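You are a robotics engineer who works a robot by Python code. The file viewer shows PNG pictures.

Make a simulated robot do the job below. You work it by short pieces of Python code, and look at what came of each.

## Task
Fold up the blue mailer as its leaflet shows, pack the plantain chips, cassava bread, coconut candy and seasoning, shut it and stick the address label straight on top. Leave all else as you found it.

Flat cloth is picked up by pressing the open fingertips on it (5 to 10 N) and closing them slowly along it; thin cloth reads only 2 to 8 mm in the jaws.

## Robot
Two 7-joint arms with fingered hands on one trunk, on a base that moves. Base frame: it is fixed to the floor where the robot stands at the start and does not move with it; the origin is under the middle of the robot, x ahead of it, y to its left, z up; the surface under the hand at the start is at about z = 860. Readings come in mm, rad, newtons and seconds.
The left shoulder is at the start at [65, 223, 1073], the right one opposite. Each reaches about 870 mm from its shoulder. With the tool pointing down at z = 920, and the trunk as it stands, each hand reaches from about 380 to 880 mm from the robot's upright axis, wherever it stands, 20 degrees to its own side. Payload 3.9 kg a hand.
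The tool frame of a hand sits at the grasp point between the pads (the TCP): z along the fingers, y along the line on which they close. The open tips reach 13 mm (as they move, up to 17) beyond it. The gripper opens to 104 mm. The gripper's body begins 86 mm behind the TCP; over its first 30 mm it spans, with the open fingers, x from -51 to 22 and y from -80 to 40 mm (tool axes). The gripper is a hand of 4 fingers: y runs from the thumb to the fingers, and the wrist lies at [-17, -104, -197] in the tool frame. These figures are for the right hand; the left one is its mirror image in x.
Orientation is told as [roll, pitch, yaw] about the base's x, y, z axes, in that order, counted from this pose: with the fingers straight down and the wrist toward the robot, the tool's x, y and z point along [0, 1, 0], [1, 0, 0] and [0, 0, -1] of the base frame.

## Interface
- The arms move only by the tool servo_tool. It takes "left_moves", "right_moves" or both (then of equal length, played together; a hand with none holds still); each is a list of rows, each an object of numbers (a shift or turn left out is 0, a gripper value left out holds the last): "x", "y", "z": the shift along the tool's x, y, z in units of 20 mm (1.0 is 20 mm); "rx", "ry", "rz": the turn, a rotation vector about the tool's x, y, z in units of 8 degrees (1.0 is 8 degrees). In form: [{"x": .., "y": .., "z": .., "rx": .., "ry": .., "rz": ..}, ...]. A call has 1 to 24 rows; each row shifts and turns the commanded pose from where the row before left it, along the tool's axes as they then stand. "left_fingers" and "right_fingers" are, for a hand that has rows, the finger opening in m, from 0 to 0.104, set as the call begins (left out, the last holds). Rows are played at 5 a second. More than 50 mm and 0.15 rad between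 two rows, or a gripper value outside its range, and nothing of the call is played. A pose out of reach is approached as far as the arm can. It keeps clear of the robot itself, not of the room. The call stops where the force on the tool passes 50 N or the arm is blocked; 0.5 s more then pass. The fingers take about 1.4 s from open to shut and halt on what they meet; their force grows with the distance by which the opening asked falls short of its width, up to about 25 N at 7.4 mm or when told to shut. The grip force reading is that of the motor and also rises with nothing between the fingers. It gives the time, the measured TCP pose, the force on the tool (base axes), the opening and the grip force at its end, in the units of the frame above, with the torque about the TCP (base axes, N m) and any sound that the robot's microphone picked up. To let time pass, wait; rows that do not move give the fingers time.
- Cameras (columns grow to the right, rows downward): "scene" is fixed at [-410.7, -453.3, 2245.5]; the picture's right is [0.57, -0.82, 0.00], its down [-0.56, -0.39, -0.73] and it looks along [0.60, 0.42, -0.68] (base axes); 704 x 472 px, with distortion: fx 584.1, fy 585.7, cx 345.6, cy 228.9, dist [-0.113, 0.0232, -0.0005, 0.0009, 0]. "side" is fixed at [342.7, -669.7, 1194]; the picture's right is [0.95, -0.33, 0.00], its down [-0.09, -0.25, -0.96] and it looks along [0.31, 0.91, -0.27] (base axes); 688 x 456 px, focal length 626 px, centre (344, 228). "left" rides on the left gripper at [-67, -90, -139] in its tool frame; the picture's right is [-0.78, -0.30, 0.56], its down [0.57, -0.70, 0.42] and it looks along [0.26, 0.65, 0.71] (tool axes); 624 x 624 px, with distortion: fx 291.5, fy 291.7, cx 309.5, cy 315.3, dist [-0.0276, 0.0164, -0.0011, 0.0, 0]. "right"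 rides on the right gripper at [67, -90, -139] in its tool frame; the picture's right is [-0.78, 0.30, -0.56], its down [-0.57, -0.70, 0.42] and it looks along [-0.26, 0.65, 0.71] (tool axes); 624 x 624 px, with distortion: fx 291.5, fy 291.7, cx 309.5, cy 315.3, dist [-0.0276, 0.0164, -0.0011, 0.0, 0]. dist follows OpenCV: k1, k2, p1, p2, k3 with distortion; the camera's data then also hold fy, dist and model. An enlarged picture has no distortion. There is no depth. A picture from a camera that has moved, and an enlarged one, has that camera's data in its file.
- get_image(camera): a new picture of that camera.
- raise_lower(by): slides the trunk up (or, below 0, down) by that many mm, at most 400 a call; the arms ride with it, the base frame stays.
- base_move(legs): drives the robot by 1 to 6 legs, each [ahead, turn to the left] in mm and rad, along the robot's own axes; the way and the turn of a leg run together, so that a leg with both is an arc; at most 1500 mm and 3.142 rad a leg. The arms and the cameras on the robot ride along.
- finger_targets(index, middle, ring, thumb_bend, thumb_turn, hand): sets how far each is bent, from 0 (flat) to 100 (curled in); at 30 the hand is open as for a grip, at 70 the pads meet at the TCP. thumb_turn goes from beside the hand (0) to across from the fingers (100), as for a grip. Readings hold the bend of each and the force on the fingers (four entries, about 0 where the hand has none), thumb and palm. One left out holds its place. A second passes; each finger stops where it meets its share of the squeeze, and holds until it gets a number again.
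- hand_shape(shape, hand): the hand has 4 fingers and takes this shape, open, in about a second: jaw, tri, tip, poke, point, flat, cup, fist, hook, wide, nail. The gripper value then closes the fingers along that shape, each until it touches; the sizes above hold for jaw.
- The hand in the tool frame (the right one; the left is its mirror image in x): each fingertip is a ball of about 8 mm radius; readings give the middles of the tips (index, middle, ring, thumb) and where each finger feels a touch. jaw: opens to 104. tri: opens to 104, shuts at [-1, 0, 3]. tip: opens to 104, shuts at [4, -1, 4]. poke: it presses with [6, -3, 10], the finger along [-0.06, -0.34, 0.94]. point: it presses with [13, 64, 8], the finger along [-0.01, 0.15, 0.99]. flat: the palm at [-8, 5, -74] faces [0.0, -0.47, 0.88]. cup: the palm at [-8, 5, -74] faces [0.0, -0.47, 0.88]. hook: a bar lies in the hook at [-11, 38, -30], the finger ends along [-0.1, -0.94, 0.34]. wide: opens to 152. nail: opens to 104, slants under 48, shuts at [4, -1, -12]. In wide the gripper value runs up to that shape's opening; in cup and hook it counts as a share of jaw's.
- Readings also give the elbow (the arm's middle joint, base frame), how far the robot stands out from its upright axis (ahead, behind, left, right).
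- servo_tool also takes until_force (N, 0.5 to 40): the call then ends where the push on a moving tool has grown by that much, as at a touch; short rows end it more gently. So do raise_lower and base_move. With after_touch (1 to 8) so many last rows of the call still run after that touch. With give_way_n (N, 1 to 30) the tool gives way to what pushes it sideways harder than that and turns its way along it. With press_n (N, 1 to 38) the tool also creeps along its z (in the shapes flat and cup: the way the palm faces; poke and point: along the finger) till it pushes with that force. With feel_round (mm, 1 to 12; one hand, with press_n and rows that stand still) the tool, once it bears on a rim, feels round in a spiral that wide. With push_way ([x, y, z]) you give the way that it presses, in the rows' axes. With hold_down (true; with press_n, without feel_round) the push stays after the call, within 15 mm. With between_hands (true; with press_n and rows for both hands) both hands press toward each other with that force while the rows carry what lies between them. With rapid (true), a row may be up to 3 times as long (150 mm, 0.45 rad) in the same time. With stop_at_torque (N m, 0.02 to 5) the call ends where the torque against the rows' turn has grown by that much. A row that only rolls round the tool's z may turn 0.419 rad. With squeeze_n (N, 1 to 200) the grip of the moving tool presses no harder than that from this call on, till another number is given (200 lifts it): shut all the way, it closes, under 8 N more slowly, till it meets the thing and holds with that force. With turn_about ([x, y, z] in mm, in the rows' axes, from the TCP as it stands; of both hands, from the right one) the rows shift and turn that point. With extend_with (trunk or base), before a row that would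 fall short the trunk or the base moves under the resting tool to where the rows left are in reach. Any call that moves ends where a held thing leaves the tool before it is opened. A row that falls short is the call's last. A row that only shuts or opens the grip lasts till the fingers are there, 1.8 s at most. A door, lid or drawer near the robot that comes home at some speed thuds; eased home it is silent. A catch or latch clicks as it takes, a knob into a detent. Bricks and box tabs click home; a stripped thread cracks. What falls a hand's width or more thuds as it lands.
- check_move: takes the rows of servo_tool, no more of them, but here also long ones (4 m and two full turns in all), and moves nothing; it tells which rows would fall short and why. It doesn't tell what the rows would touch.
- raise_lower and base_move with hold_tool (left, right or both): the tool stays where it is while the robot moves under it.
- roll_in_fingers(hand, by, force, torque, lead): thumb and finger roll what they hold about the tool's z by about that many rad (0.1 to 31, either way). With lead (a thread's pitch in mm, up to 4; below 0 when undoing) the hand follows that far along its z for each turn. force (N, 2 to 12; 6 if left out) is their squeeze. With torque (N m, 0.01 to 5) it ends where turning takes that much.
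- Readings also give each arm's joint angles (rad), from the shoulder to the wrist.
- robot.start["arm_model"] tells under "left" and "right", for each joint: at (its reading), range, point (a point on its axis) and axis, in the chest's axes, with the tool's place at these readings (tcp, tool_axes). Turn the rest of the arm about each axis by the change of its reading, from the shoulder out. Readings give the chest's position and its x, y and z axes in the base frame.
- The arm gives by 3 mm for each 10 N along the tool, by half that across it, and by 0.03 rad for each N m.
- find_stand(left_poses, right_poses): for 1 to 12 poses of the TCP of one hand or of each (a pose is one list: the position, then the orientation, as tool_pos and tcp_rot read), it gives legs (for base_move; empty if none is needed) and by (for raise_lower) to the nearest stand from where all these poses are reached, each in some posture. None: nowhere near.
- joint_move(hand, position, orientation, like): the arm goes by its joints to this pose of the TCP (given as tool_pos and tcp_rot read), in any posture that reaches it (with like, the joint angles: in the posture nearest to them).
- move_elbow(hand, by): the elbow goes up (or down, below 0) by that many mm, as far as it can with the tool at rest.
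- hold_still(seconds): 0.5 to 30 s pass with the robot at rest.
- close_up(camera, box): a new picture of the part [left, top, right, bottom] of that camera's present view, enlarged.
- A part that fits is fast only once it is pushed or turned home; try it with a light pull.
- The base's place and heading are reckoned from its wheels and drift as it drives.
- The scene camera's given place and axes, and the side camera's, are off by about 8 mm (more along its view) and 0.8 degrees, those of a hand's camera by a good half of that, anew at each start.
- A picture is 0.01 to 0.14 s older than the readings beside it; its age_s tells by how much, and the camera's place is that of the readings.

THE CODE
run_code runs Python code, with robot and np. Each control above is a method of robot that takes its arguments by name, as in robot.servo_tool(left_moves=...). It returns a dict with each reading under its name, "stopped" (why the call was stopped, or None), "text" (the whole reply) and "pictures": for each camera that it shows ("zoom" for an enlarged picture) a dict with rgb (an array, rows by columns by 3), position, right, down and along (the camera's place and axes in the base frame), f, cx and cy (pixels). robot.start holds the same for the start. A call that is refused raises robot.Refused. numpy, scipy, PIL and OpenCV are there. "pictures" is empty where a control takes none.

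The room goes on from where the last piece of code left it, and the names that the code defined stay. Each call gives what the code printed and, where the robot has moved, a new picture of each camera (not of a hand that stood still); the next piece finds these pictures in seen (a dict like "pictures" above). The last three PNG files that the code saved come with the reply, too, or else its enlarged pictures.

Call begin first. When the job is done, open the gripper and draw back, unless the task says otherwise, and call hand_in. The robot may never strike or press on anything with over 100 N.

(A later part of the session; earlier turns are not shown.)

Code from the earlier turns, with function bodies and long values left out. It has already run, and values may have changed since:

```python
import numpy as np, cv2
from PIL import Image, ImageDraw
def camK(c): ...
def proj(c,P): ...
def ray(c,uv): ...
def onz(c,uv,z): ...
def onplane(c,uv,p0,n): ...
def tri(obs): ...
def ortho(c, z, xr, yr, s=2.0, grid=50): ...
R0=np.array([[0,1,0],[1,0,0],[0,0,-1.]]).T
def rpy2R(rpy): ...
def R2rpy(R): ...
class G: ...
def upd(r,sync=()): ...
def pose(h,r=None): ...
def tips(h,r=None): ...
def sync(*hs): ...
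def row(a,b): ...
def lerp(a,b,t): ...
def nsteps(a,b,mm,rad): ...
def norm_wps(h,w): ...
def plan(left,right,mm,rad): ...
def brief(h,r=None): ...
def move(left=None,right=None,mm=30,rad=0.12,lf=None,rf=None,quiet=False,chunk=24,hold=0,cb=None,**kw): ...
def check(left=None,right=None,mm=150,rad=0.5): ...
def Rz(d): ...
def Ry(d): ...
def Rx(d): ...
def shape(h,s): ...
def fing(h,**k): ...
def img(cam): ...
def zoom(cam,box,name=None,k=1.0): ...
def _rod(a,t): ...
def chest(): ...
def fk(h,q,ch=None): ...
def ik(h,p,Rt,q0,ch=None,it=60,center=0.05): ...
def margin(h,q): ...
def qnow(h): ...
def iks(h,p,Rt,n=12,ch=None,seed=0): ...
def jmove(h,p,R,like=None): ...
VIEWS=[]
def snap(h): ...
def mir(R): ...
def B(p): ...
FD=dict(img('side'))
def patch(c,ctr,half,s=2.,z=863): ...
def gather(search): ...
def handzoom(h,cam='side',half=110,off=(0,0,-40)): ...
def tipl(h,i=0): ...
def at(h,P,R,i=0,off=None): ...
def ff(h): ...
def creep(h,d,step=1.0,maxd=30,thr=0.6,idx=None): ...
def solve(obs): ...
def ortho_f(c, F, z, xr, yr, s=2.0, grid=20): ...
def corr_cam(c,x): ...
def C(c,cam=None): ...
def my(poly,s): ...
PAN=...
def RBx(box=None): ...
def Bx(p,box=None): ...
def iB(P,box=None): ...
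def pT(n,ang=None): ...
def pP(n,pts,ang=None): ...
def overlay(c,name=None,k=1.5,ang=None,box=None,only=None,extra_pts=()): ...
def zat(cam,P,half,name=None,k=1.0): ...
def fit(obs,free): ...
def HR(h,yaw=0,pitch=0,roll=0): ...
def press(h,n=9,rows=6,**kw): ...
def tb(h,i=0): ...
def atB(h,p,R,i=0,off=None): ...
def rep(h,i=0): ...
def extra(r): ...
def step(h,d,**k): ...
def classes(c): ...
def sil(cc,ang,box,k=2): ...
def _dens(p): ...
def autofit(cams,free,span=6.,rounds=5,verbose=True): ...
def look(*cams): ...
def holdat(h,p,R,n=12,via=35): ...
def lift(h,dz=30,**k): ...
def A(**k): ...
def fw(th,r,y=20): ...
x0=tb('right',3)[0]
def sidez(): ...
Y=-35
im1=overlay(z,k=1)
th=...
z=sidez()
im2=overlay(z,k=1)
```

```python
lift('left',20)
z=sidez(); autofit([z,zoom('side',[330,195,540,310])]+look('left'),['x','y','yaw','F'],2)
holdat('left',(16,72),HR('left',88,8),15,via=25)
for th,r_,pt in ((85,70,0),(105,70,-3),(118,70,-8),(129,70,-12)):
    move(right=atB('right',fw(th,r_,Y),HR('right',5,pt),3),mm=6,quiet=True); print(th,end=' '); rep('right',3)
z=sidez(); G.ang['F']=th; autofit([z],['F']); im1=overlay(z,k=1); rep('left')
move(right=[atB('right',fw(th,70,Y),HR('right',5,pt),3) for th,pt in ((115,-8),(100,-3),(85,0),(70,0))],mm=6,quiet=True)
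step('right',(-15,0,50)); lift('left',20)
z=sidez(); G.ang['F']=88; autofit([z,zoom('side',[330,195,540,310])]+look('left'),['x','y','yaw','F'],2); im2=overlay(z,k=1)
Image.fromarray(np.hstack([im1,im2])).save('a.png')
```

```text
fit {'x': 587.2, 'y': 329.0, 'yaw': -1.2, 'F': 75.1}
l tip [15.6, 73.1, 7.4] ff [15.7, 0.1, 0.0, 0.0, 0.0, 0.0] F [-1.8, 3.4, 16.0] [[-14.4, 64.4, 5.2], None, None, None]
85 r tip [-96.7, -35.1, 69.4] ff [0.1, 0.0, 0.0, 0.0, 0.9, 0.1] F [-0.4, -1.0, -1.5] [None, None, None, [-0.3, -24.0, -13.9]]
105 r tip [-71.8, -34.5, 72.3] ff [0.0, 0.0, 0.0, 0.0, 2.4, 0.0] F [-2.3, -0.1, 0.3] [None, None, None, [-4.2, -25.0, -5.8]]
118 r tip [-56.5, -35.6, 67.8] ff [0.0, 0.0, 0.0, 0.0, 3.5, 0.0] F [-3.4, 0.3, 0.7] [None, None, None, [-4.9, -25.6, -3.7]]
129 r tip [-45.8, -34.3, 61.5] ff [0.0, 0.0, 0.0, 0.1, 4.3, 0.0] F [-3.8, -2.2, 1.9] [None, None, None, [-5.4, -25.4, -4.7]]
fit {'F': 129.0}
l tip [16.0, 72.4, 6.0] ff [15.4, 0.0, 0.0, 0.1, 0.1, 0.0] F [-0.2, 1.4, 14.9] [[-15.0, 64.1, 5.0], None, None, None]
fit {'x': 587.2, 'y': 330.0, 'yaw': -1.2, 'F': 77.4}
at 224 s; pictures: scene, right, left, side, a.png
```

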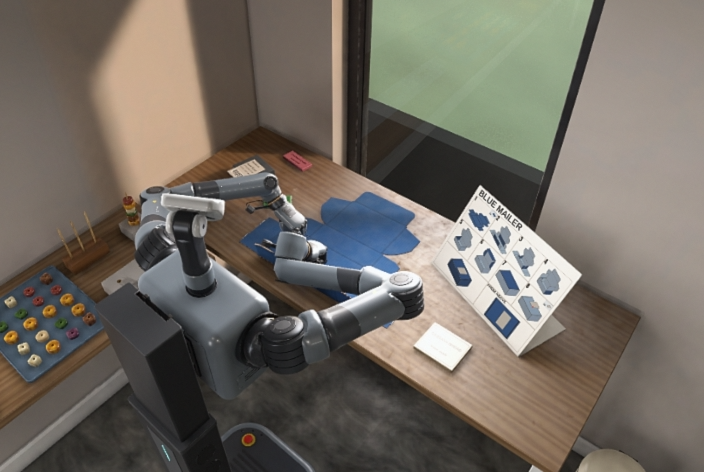

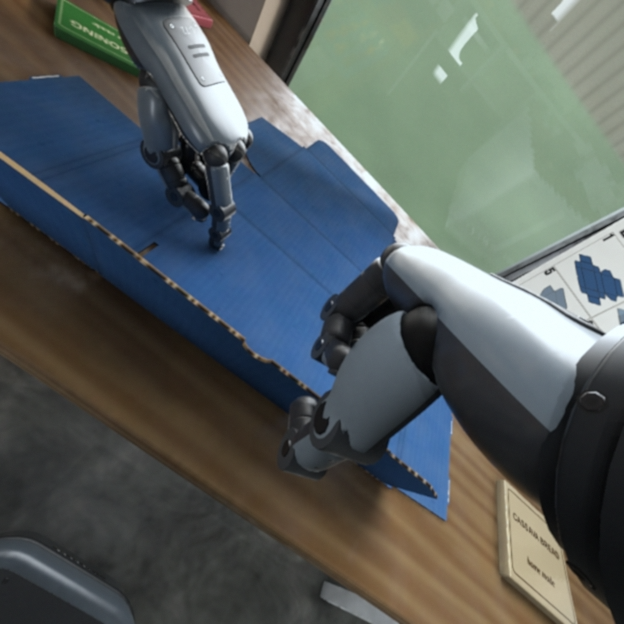

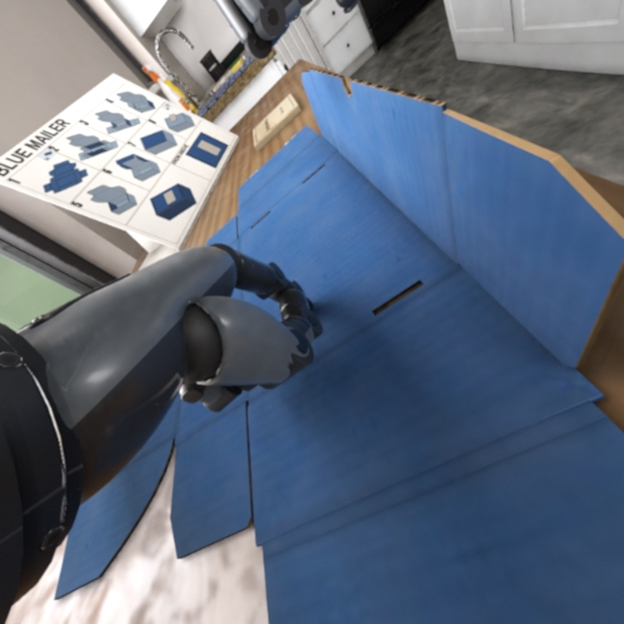

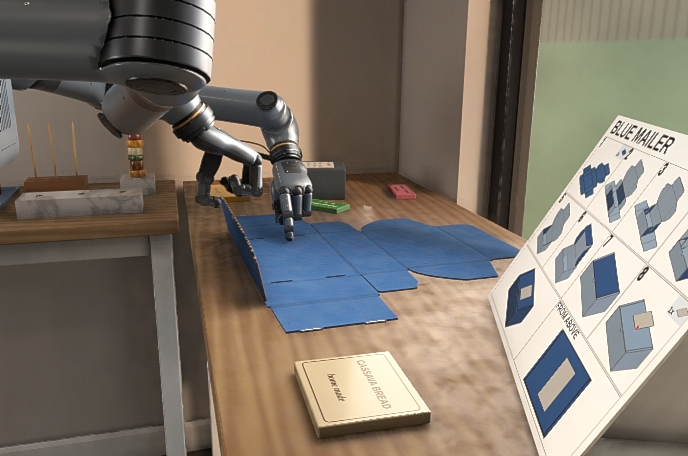

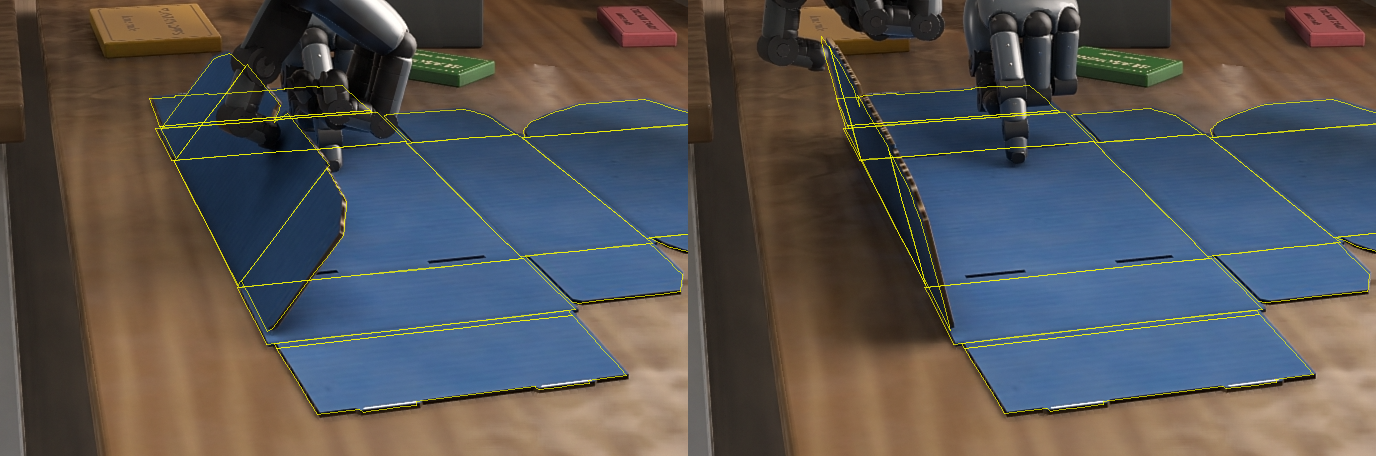

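```python
holdat('left',(16,72),HR('left',88,8),15,via=25)
move(right=[atB('right',fw(62,80,Y)+[0,0,30],HR('right',5,0),3),atB('right',fw(68,70,Y),HR('right',5,0),3)],quiet=True)
move(right=[atB('right',fw(th,70,Y),HR('right',5,pt),3) for th,pt in ((85,0),(100,-3),(115,-8),(125,-12))],mm=6,quiet=True); rep('right',3)
for k in range(4):
    upd(robot.hold_still(seconds=5)); rep('right',3)
move(right=[atB('right',fw(th,70,Y),HR('right',5,pt),3) for th,pt in ((115,-8),(100,-3),(85,0),(68,0))],mm=6,quiet=True)
step('right',(-15,0,50)); lift('left',20)
z=sidez(); autofit([z,zoom('side',[330,195,540,310])]+look('left'),['x','y','yaw','F'],2)
upd(robot.hold_still(seconds=20))
z=sidez(); autofit([z,zoom('side',[330,195,540,310])]+look('left'),['F'],2)
```

```text
l tip [15.6, 68.9, 7.4] ff [15.6, 0.0, 0.0, 0.0, 0.0, 0.0] F [-1.3, -5.4, 15.3] [[-14.1, 65.3, 4.8], None, None, None]
r tip [-49.5, -33.2, 63.8] ff [0.0, 0.0, 0.0, 0.1, 3.5, 0.0] F [-3.9, -1.7, 1.2] [None, None, None, [-3.5, -26.8, -4.2]]
r tip [-49.2, -33.2, 64.1] ff [0.0, 0.0, 0.1, 0.0, 2.9, 0.0] F [-2.8, -1.1, 0.7] [None, None, None, [-4.4, -26.6, -3.6]]
r tip [-49.1, -33.3, 64.1] ff [0.0, 0.0, 0.0, 0.0, 2.8, 0.1] F [-2.5, -0.1, 0.8] [None, None, None, [-4.3, -26.0, -4.1]]
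r tip [-49.2, -33.1, 64.2] ff [0.1, 0.1, 0.0, 0.0, 2.7, 0.0] F [-3.2, -0.3, 1.0] [None, None, None, [-4.2, -26.3, -3.8]]
r tip [-49.2, -33.4, 64.1] ff [0.0, 0.0, 0.0, 0.0, 2.7, 0.0] F [-3.0, 1.0, 1.9] [None, None, None, [-3.9, -25.7, -3.4]]
fit {'x': 587.4, 'y': 332.5, 'yaw': -1.3, 'F': 85.9}
fit {'F': 86.0}
at 277 s; pictures: scene, left, side, 299_zoom.png, 302_zoom.png, 303_zoom.png
```

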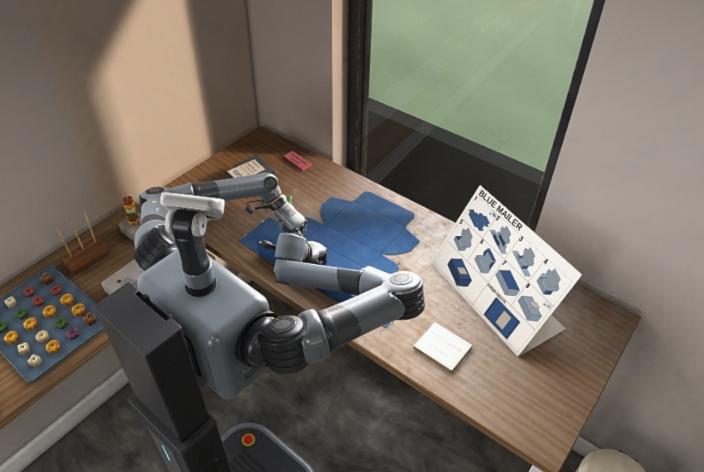

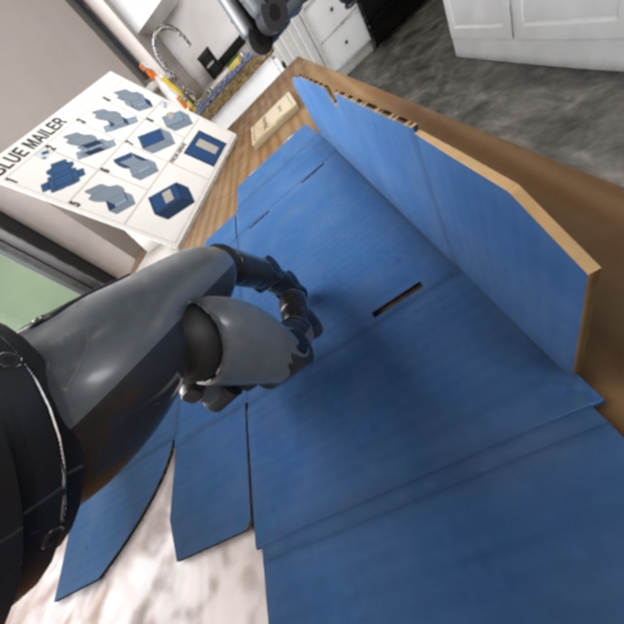

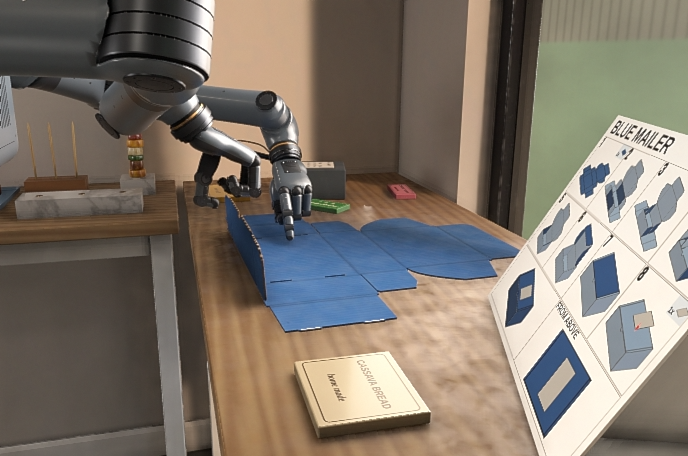

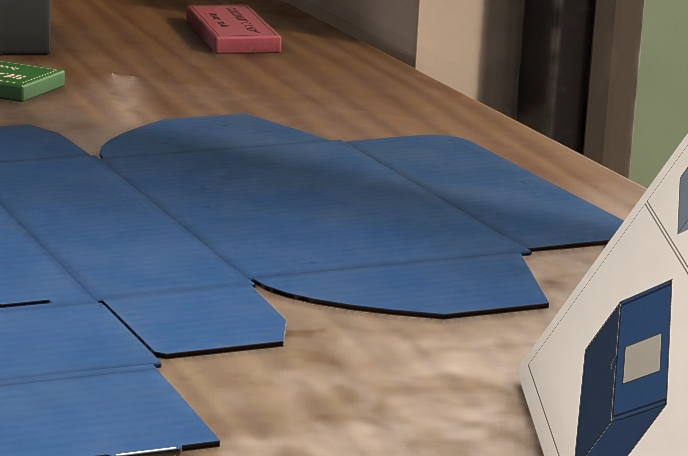

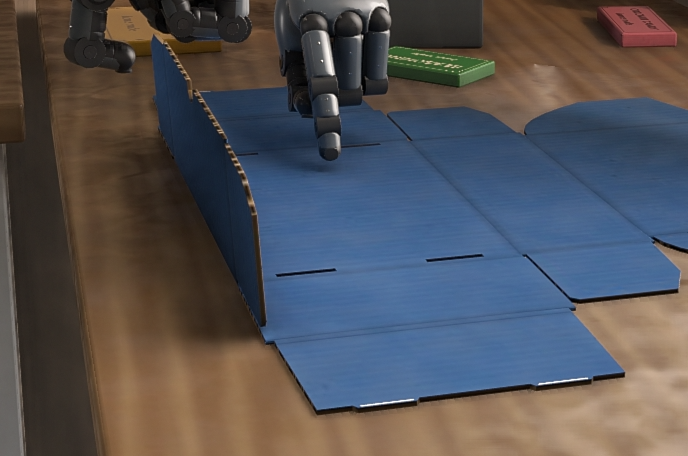

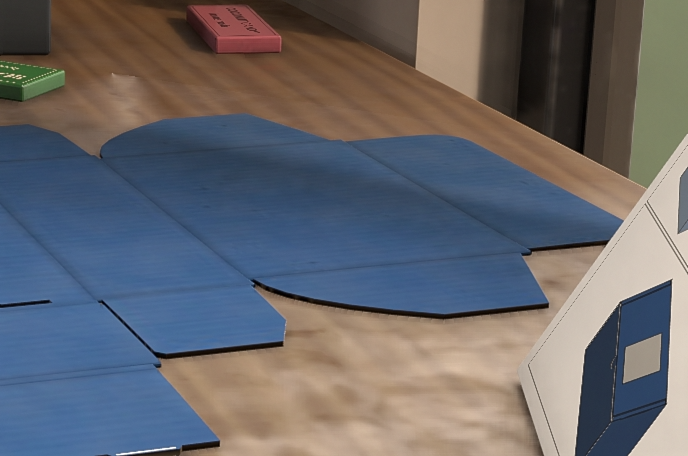

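```python
move(left=(Bx((20,170,170)),HR('left',70,10)),quiet=True)
shape('left','flat'); move(left=G.cmd['left'],hold=3,quiet=True); print(G.st['left_fingertips'],G.st['left_bend'])
for tt,tbd in ((0,0),(0,60),(0,100),(30,30),(30,60),(30,100),(60,30),(60,60),(60,100),(100,100)):
    fing('left',thumb_turn=tt,thumb_bend=tbd); upd(robot.hold_still(seconds=0.8)); print(tt,tbd,G.st['left_fingertips'][3],G.st['left_bend'][3:])
fing('left',thumb_turn=0,thumb_bend=0)
for b in (0,10,20,30,40,50,60,70):
    fing('left',index=b,middle=b,ring=b); upd(robot.hold_still(seconds=0.5)); print(b,G.st['left_fingertips'][:3])
shape('left','flat')
Image.fromarray(zat('side',pose('left')[0]+[0,0,40],170)['rgb']).save('a.png')
```

```text
[[-16.1, 95.8, -23.9], [10.8, 105.1, -18.4], [39.7, 96.6, -24.5], [-40.8, 55.9, -47.5]] [0.0, 0.0, 1.0, 33.0, 0.0]
0 0 [-107.1, -47.4, -89.6] [0.0, 0.0]
0 60 [-95.8, 3.3, -65.6] [47.0, 0.0]
0 100 [-41.3, 42.5, -54.3] [100.0, 0.0]
30 30 [-92.2, -47.4, -42.4] [29.0, 29.0]
30 60 [-81.8, -13.1, -31.6] [47.0, 30.0]
30 100 [-37.0, 37.5, -43.3] [100.0, 31.0]
60 30 [-59.0, -58.7, -12.3] [32.0, 59.0]
60 60 [-54.7, -40.7, -5.5] [32.0, 61.0]
60 100 [-39.8, 20.9, -15.1] [89.0, 62.0]
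100 100 [-10.3, 35.5, -28.5] [97.0, 100.0]
0 [[-16.1, 95.8, -23.9], [10.8, 105.1, -18.4], [39.7, 96.6, -24.5]]
10 [[-15.1, 84.8, -13.3], [11.4, 91.7, -8.2], [36.9, 86.2, -12.5]]
20 [[-14.0, 73.3, -3.8], [10.9, 76.4, -0.2], [36.0, 73.7, -4.8]]
30 [[-11.7, 58.6, 2.6], [10.8, 59.6, 3.8], [35.3, 59.4, 0.1]]
40 [[-10.6, 47.2, 3.6], [11.1, 47.7, 4.1], [34.4, 46.7, -0.2]]
50 [[-10.3, 34.3, 3.5], [11.2, 33.8, 3.6], [31.8, 33.7, 0.6]]
60 [[-8.7, 21.1, 4.1], [11.1, 21.1, 4.0], [31.6, 20.6, 0.5]]
70 [[-7.0, 8.0, 3.8], [10.7, 8.0, 4.2], [29.1, 8.3, -0.3]]
at 315 s; pictures: scene, left, side, a.png
```

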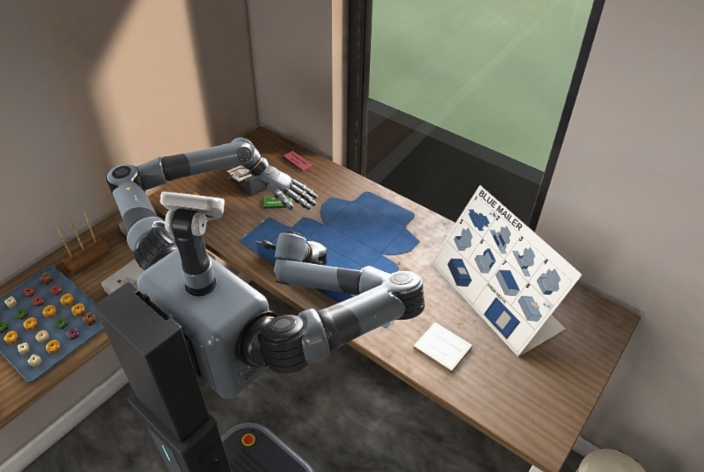

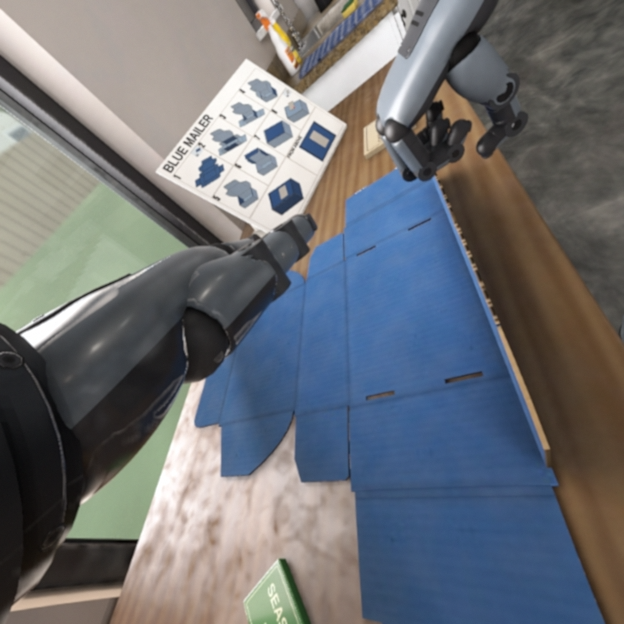

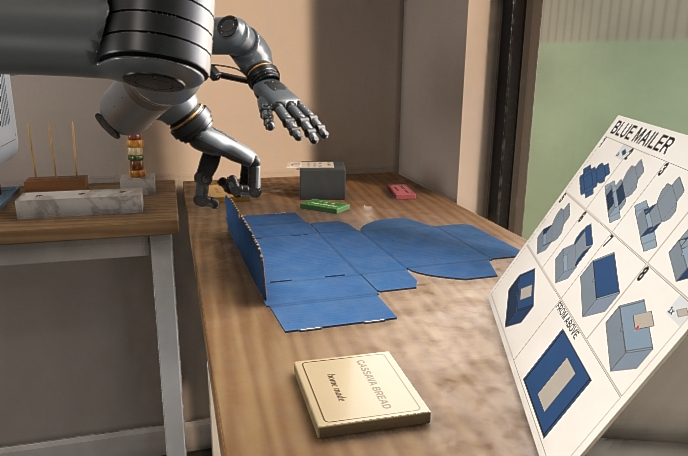

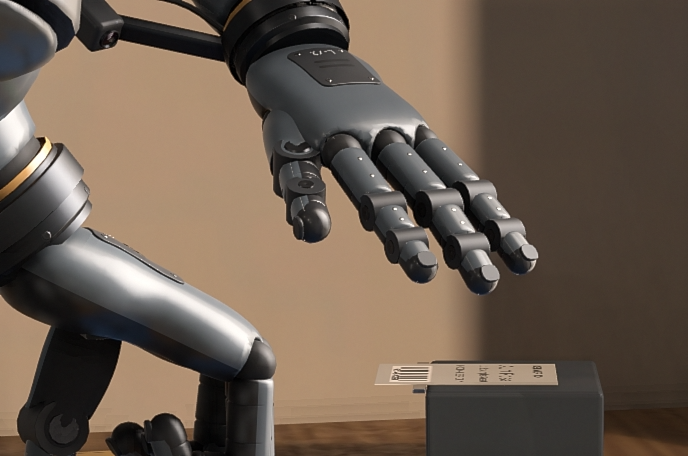

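```python
Zs=zoom('side',[190,150,430,235],'a',2)
Zc=zoom('scene',[160,130,340,250],'b',2)
Zb=zoom('side',[280,335,445,450]); Zl=zoom('scene',[400,175,600,380])
Image.fromarray(np.hstack([Zb['rgb'],Zl['rgb'][:456]])).save('c.png')
```

```text
at 315 s; pictures: a.png, b.png, c.png
```

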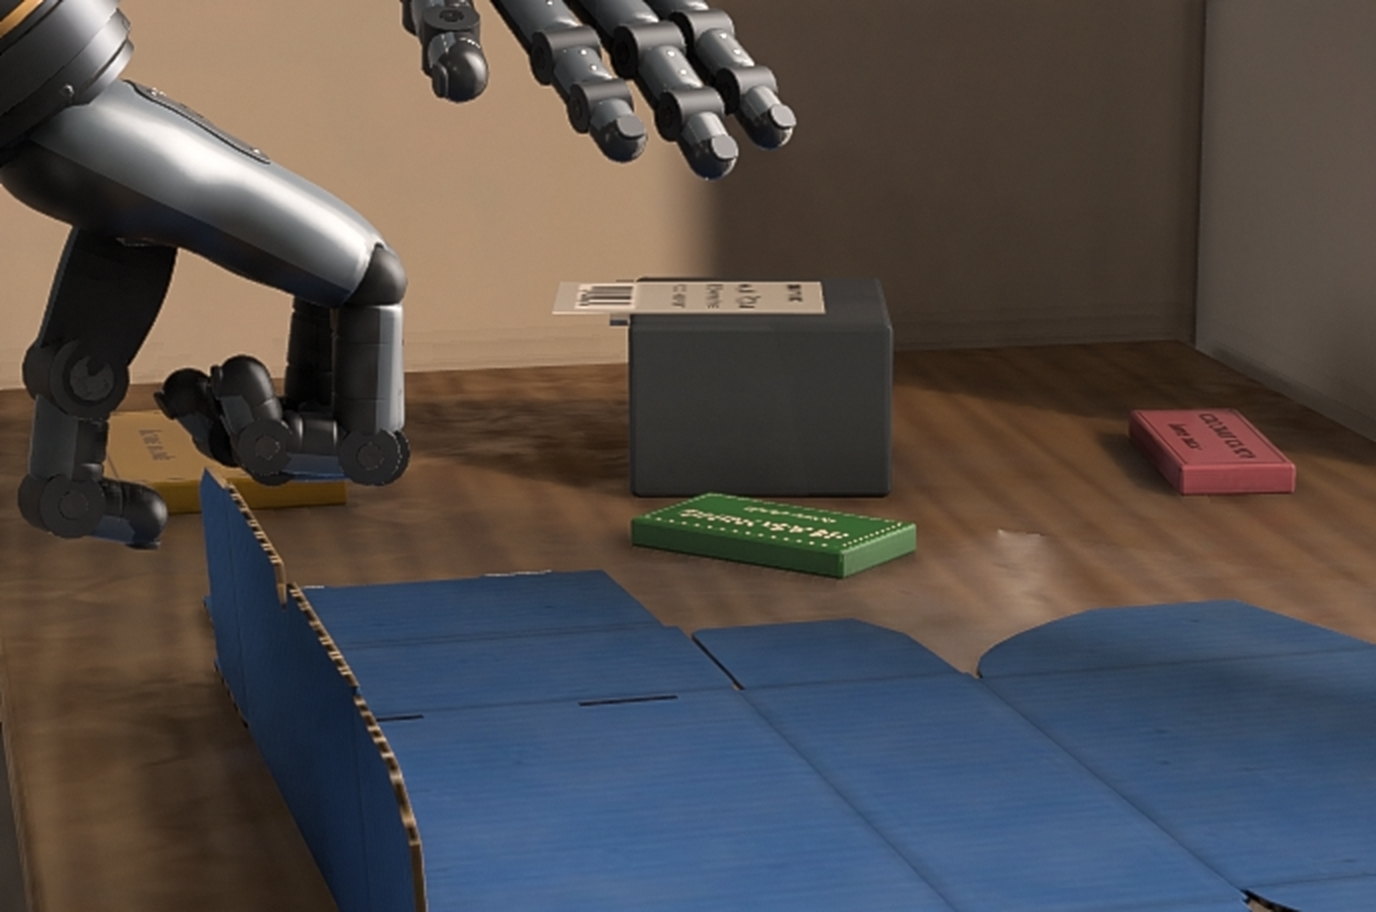

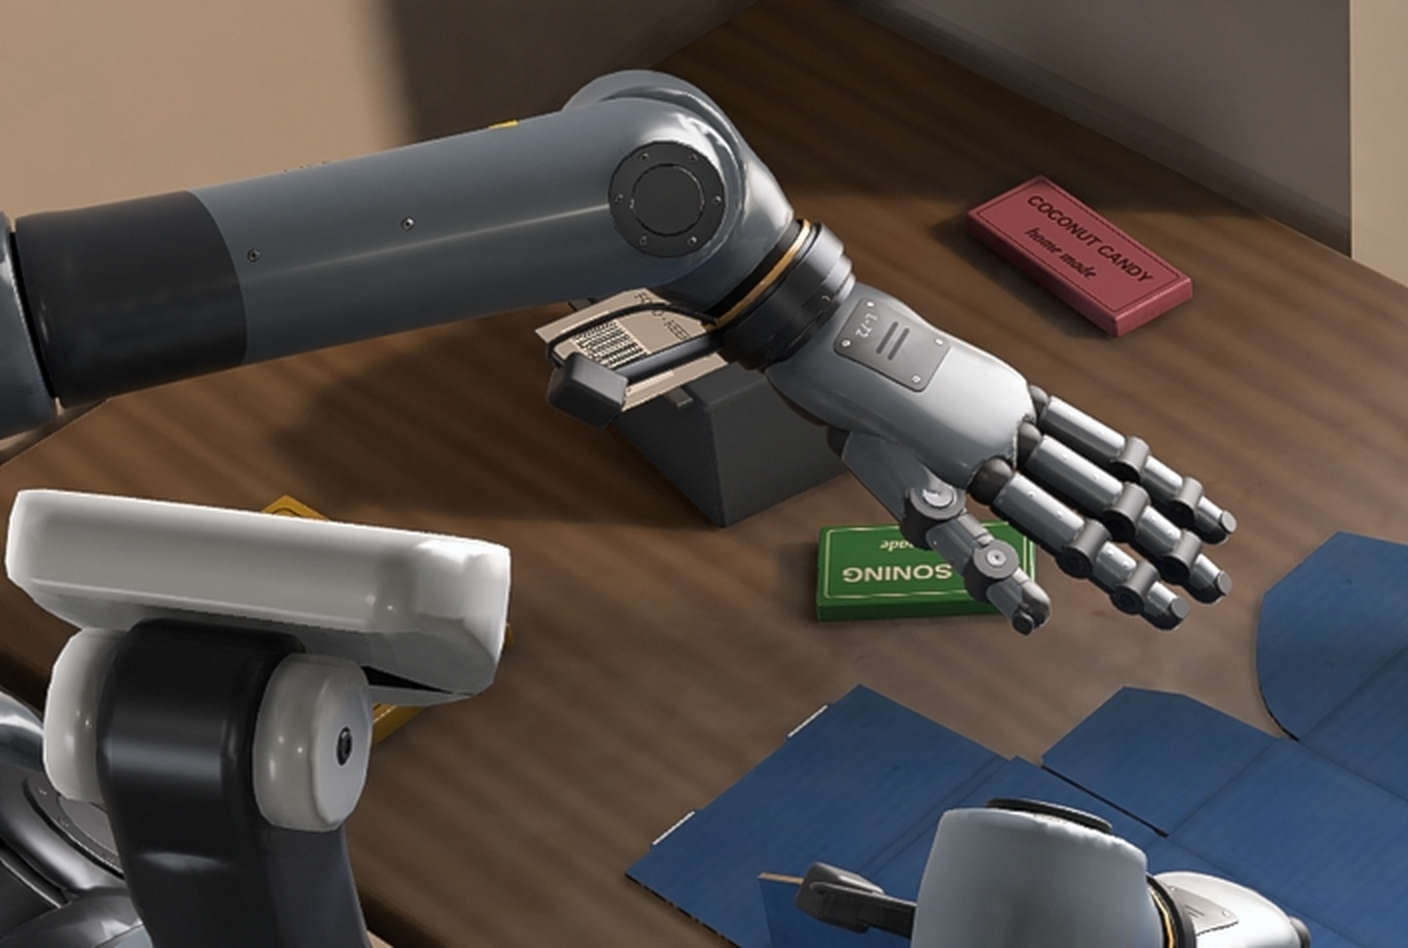

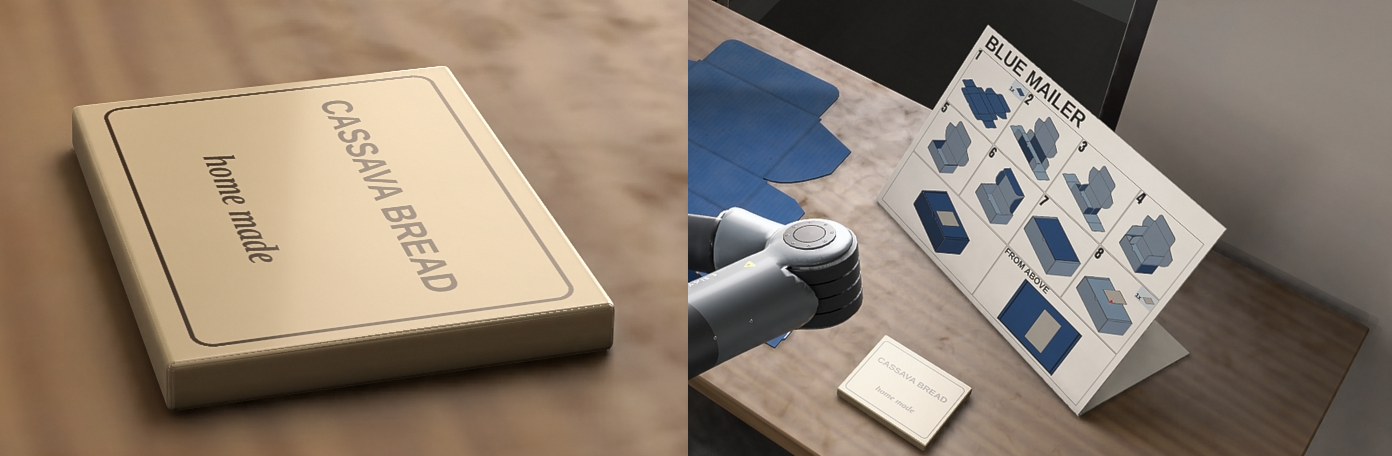

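```python
cs,cc_,cb,cl=C(Zs),C(Zc),C(Zb),C(Zl)
h2=lambda p:(np.array(p)+.5)/2-.5
print('seas',tri([(cs,h2((843,551))),(cc_,h2((1036,590)))]), onz(cs,h2((843,576)),860),onz(cs,h2((632,546)),860),onz(cs,h2((916,548)),860))
print('seas tops',np.round([onz(cs,h2(p),871) for p in ((632,522),(843,551),(916,524),(706,493))]))
print('candy',tri([(cs,h2((1182,467))),(cc_,h2((1116,316)))]),tri([(cs,h2((1295,465))),(cc_,h2((1192,279)))]),tri([(cs,h2((1130,411))),(cc_,h2((968,212)))]),tri([(cs,h2((1236,409))),(cc_,h2((1043,177)))]))
print('disp',tri([(cs,h2((632,495))),(cc_,h2((722,525)))]),tri([(cs,h2((630,330))),(cc_,h2((708,402)))]),onz(cs,h2((890,494)),860))
print('label',tri([(cs,h2((553,313))),(cc_,h2((613,416)))]),tri([(cs,h2((560,282))),(cc_,h2((535,331)))]))
print('cass',[tri([(cb,a),(cl,np.array(b)-[688,0])]) for a,b in (((73,108),(838,387)),((168,365),(924,441)),((613,304),(972,388)),((449,66),(885,335)))])
print('leaf',onz(cl,(878-688,203),861),onz(cl,(1079-688,413),861),tri([(cl,(989-688,26)),(C(FD),(618,115))]))
print('chips',np.round([onz(C(VIEWS[8]),p,873) for p in ((276,505),(293,583),(387,538))]))
ortho(C(VIEWS[8]),873,(480,1050),(560,1000),1.6).save('a.png')
```

```text
seas (array([757.81809066, 592.12249259, 871.88333961]), [1.0, 1.0]) [758.92583753 597.84816471 860.        ] [694.64706438 667.61252829 860.        ] [800.48517491 631.93525654 860.        ]
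seas tops [[693. 662. 871.]
 [757. 593. 871.]
 [799. 627. 871.]
 [735. 703. 871.]]
candy (array([938.57581418, 687.20922153, 872.44456671]), [0.7, 0.7]) (array([984.35547953, 674.98624606, 872.66700864]), [0.2, 0.2]) (array([961.85301872, 799.66973275, 872.57299406]), [0.3, 0.3]) (array([1007.85764862,  787.75027859,  872.71063258]), [0.4, 0.4])
disp (array([716.77810875, 747.53874999, 861.89148325]), [0.7, 0.7]) (array([718.59917232, 749.55018636, 931.85784625]), [2.4, 2.4]) [821.65825532 724.53131325 860.        ]
label (array([690.10638775, 778.66133137, 932.8876054 ]), [1.7, 1.7]) (array([711.70189998, 848.25307695, 934.49715645]), [0.1, 0.1])
cass [(array([492.4445778 , -60.67857243, 873.30026457]), [1.2, 1.2]), (array([ 483.80684977, -184.19186127,  872.80050486]), [2.7, 2.7]), (array([ 588.1166539 , -197.08583643,  874.1107937 ]), [0.6, 0.6]), (array([599.53844347, -69.01502284, 872.1868517 ]), [0.3, 0.3])]
leaf [806.78793893  54.5710553  861.        ] [ 641.72814986 -319.04194883  861.        ] (array([ 941.66630232,   -3.25282551, 1124.07891394]), [1.4, 1.4])
chips [[612. 913. 873.]
 [517. 919. 873.]
 [508. 768. 873.]]
at 315 s; pictures: a.png
```

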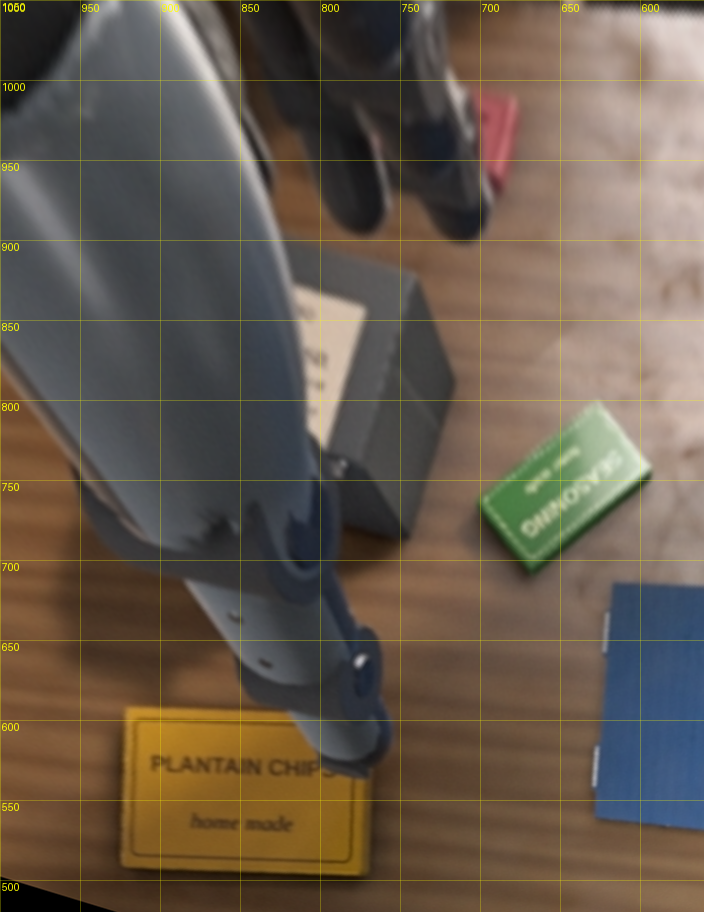

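```python
lib9=r'''
from matplotlib.path import Path as MPath
''' if False else r'''
def _seg(a,b,r,name,r2=None,d=7.):
    a=np.array(a,float);b=np.array(b,float);n=max(2,int(np.linalg.norm(b-a)/d)+1)
    return [(name,p,rr) for p,rr in zip(np.linspace(a,b,n),np.linspace(r,r2 or r,n))]
def _knee(a,t,l1,l2,side):
    d=t-a; L=np.linalg.norm(d); u=d/L
    if L>=l1+l2: return a+u*l1
    x=(l1*l1-l2*l2+L*L)/(2*L); s=side-u*(side@u); s/=np.linalg.norm(s)
    return a+u*x+s*np.sqrt(max(0,l1*l1-x*x))
def hand_pts(h,ft=None):
    sx=1 if h=='right' else -1; ft=np.array(G.st[h+'_fingertips'] if ft is None else ft,float)*[sx,1,1]; o=[]
    for i,(n,m) in enumerate((('idx',(11,30,-84)),('mid',(-11,34,-82)),('ring',(-33,30,-84)))):
        m=np.array(m,float); t=ft[i]; d=t-m; side=np.array([0,d[2],-d[1]])
        curled=np.linalg.norm(d)<62
        pip=_knee(m,t,45,36 if curled else 43,side); dip=_knee(pip,t,25,19,np.array([0,(t-pip)[2],-(t-pip)[1]]))
        o+=_seg(m,pip,10,n+'P',9)+_seg(pip,dip,9,n+'M',8)+_seg(dip,t,8,n+'D',7.5)[:-1]+[(n+'Tip',t,7.5)]
    b=np.array([15,-32,-92.]); t=ft[3]; side=np.array([0.5,-1,0.6]) if t[0]<35 else np.array([1,-.3,0.])
    k=_knee(b,t,38,47,side); ip=_knee(k,t,32,21,side)
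    o+=_seg(b,k,15,'thP',12)+_seg(k,ip,10,'thM',9)+_seg(ip,t,8,'thD',7.5)[:-1]+[('thTip',t,7.5)]
    for x in (8,-11,-30): o+=_seg((x,22,-86),(x*0.7-5,-52,-127),14,'palm',18,12)
    o+=_seg((-17,-64,-143),(-17,-80,-165),33,'flange',36,12)+_seg((-17,-92,-181),(-17,-112,-208),44,'wrist',44,14)
    o+=[('cam',np.array([69,-96,-146.]),19)]+_seg((69,-96,-146),(5,-68,-145),7,'bracket',7,12)
    return [n for n,_,_ in o],np.array([p for _,p,_ in o])*[sx,1,1],np.array([r for _,_,r in o])
def _pdist(Q,poly):
    poly=np.array(poly,float); a=poly; b=np.roll(poly,-1,0); q=Q[:,None,:2]; e=b-a
    t=np.clip(((q-a)*e).sum(-1)/(e*e).sum(-1),0,1); d=np.linalg.norm(q-(a+t[...,None]*e),axis=-1).min(1)
    c=((a[:,1]>q[...,1])!=(b[:,1]>q[...,1]))&(q[...,0]<a[:,0]+(q[...,1]-a[:,1])*e[:,0]/np.where(e[:,1]==0,1e-9,e[:,1]))
    return np.where(c.sum(1)%2==1,0,d)
if 'OBJ' not in globals():
    OBJ={'seas':([(693,668),(757,594),(800,630),(735,703)],872),'candy':([(938,687),(984,675),(1008,788),(962,800)],873),
     'disp':([(716,748),(821,722),(853,843),(748,870)],934),'label':([(690,779),(720,771),(740,841),(712,848)],935),
     'chips':([(503,770),(604,767),(608,921),(509,924)],873),'cass':([(492,-61),(484,-186),(588,-197),(599,-69)],874),
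     'desk':([(372,-560),(480,1100),(1080,1060),(972,-600)],860),'table2':([(-400,680),(430,625),(460,1100),(-400,1100)],900)}
_l0=np.array([807,55,860.]);_l1=np.array([642,-319,860.]);_l2=np.array([942,-3,1124.])
def clear(h,ps,ang=None,box=None,ft=None,elbow=None,thr=12,other=None,skip=()):
    nm,P,r=hand_pts(h,ft); P=P@ps[1].T+ps[0]; nm=list(nm)
    if elbow is not None:
        w=ps[0]+ps[1]@np.array([-17*(1 if h=='right' else -1),-104,-197.]); E=np.linspace(w,elbow,14); P=np.r_[P,E]; r=np.r_[r,np.linspace(42,52,14)]; nm+=['fore']*14
    out={}; Q=iB(P,box)
    for n in PAN:
        R,t=pT(n,ang); L=(Q-t)@R; out[n]=np.hypot(_pdist(L,PAN[n][3]),L[:,2])-1.5-r
    for n,(poly,z) in OBJ.items():
        dz=P[:,2]-z; dd=_pdist(P,poly); out[n]=np.where(dd==0,dz,np.hypot(dd,np.maximum(dz,0)))-r
    u=(_l1-_l0); W=np.linalg.norm(u); u/=W; v=_l2-_l0; v-=u*(v@u); Hh=np.linalg.norm(v); v/=Hh; L=(P-_l0)@np.c_[u,v,np.cross(u,v)]
    out['leaflet']=np.hypot(_pdist(L,[(0,0),(W,0),(W,Hh),(0,Hh)]),L[:,2])-r
    if other is not None:
        o='left' if h=='right' else 'right'; _,P2,r2=hand_pts(o,other[2] if len(other)>2 else None); P2=P2@other[1].T+other[0]
        out['hand']=(np.linalg.norm(P[:,None]-P2[None],axis=-1)-r2[None]).min(1)-r
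    res=[]
    for n,d in out.items():
        if n in skip: continue
        best={}
        for a,x in zip(nm,d):
            if x<thr and x<best.get(a,1e9): best[a]=x
        for a,x in sorted(best.items(),key=lambda t:t[1])[:3]: res.append((round(float(x)),n,a))
    return ' '.join(f'{n}/{a}:{x}' for x,n,a in sorted(res)[:9])
def test(h,seq,ft=None,other=None,thr=10,q0=None,ch=None,skip=(),box=None):
    "seq: list of (pose, ang, label)"
    q=qnow(h) if q0 is None else q0
    for ps,ang,lab in seq:
        q,e,a=ik(h,ps[0],ps[1],q,ch,it=40); el=fk(h,q,ch)[2][3]
        print(lab,'UNREACH %.0f %.0f'%(e,a) if e>3 or a>1.5 else 'm%.2f(j%d)'%(margin(h,q).min(),margin(h,q).argmin()+1),clear(h,ps,ang,box,ft,el,thr,other,skip))
    return q
def drawhand(im,c,h,k=1.0):
    nm,P,r=hand_pts(h); p,R=pose(h); P=P@R.T+p; cc=C(c); d=ImageDraw.Draw(im,'RGBA')
    for u,x,rr in zip(proj(cc,P),P,r):
        s=rr*cc['f']/((x-cc['position'])@cc['along'])*k; u=u*k; d.ellipse([u[0]-s,u[1]-s,u[0]+s,u[1]+s],outline=(255,80,80,110))
    return im
'''
open('lib9.py','w').write(lib9); exec(lib9)
im=overlay(Zc,k=1.5); drawhand(im,Zc,'left',1.5); im.save('a.png')
z=zoom('side',[100,60,380,250]); im=overlay(z,k=1.5); drawhand(im,z,'right',1.5); im.save('b.png')
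print(G.st['chest position'])
```

```text
[40.3, 283.8, 1203.1]
at 315 s; pictures: a.png, b.png
```

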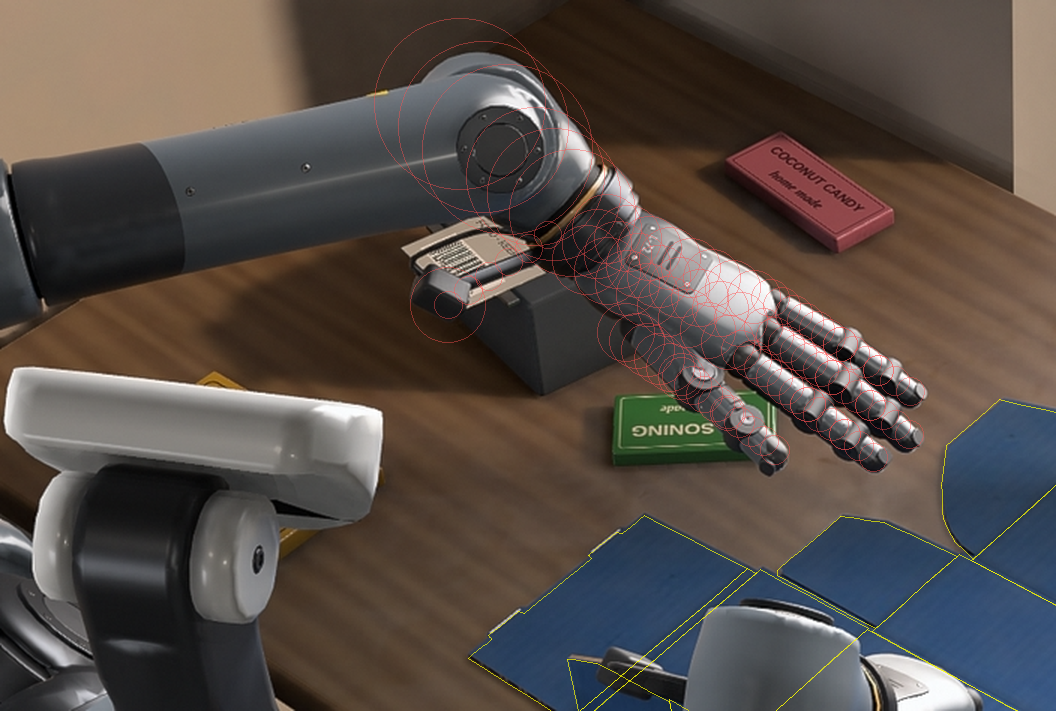

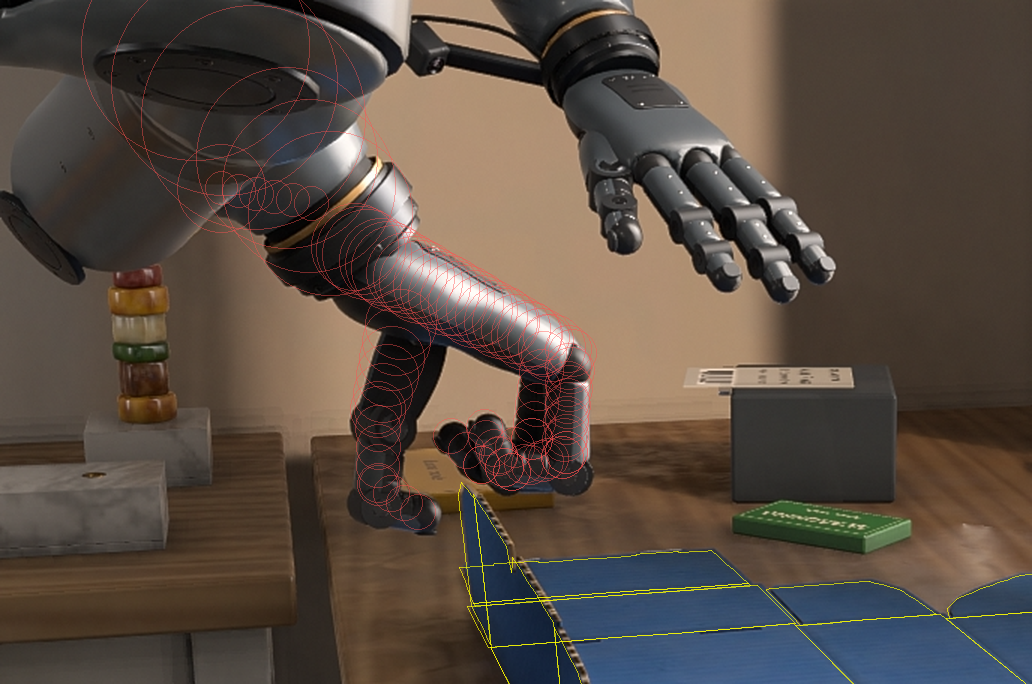

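```python
lib9=lib9.replace("(('idx',(11,30,-84)),('mid',(-11,34,-82)),('ring',(-33,30,-84)))","(('idx',(11,33,-80)),('mid',(-11,36,-78)),('ring',(-33,33,-80)))").replace("44,'wrist',44,14","50,'wrist',50,14"); open('lib9.py','w').write(lib9); exec(lib9)
B2=dict(x=545.,y=305.,yaw=-2.)
def HRb(h,yaw,pitch,spin=0,box=None):
    "spin>0: thumb side up, about the hand's heading"
    R=Rz(yaw)@Rx(spin)@Ry(-pitch)@R0
    return RBx(box)@(R if h=='right' else mir(R))
print(HRb('right',0,0,30)[:,0])
ftL=np.array(G.st['left_fingertips'])
for yaw in (90,75):
  for pt in (15,22,28):
    R=HRb('left',yaw,pt,0,B2); seq=[]
    for y in (215,100):
        P=Bx((205,y,14),B2); seq.append(((P-R@ftL[0],R),A(),f'yaw{yaw} p{pt} y{y} tips z {np.round((ftL-ftL[0])@R[2]+14)}'))
    test('left',seq,thr=25,box=B2,skip=('lid','WL','eKL','T','K'))
```

```text
[0.01997836 0.86579493 0.5       ]
yaw90 p15 y215 tips z [14. 12. 15. 27.] UNREACH 78 5 disp/wrist:-5 disp/flange:-3 disp/cam:1 desk/midTip:4 desk/idxTip:6 desk/ringTip:7 seas/thM:16 seas/thP:16 seas/thD:19
yaw90 p15 y100 tips z [14. 12. 15. 27.] UNREACH 48 3 desk/midTip:4 desk/idxTip:6 desk/ringTip:7
yaw90 p22 y215 tips z [14. 13. 15. 22.] UNREACH 91 5 disp/wrist:-33 disp/flange:-29 disp/fore:-15 seas/thP:3 seas/thM:4 desk/idxTip:6 desk/midTip:6 desk/ringTip:7 seas/thD:11
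yaw90 p22 y100 tips z [14. 13. 15. 22.] UNREACH 59 4 desk/idxTip:6 desk/midTip:6 desk/ringTip:7
yaw90 p28 y215 tips z [14. 14. 15. 17.] UNREACH 102 5 disp/wrist:-58 disp/flange:-52 disp/fore:-41 seas/thP:-11 seas/thM:-6 desk/thP:1 label/fore:4 desk/idxTip:6 desk/thM:6
yaw90 p28 y100 tips z [14. 14. 15. 17.] UNREACH 70 4 desk/thP:1 seas/wrist:4 desk/idxTip:6 desk/thM:6 seas/cam:8 seas/flange:8 disp/wrist:11
yaw75 p15 y215 tips z [14. 12. 15. 27.] UNREACH 35 2 disp/wrist:-5 disp/flange:2 desk/midTip:4 desk/idxTip:6 desk/ringTip:7 label/wrist:9 disp/fore:15 seas/thP:18 label/fore:19
yaw75 p15 y100 tips z [14. 12. 15. 27.] m0.49(j4) desk/midTip:4 desk/idxTip:6 desk/ringTip:7
yaw75 p22 y215 tips z [14. 13. 15. 22.] UNREACH 45 2 disp/wrist:-33 disp/flange:-23 label/wrist:-20 disp/fore:-15 label/fore:-12 seas/thP:4 desk/idxTip:6 desk/midTip:6 desk/ringTip:7
yaw75 p22 y100 tips z [14. 13. 15. 22.] UNREACH 7 1 desk/idxTip:6 desk/midTip:6 desk/ringTip:7 seas/flange:22
yaw75 p28 y215 tips z [14. 14. 15. 17.] UNREACH 56 2 disp/wrist:-58 label/wrist:-42 disp/fore:-41 label/fore:-31 disp/flange:-30 seas/thP:-11 desk/thP:1 seas/thM:2 seas/flange:3
yaw75 p28 y100 tips z [14. 14. 15. 17.] UNREACH 21 1 desk/thP:1 seas/flange:2 seas/wrist:4 desk/idxTip:6 desk/thM:6 seas/palm:10 IL/cam:19
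at 315 s; pictures: none, as the robot has not moved
```

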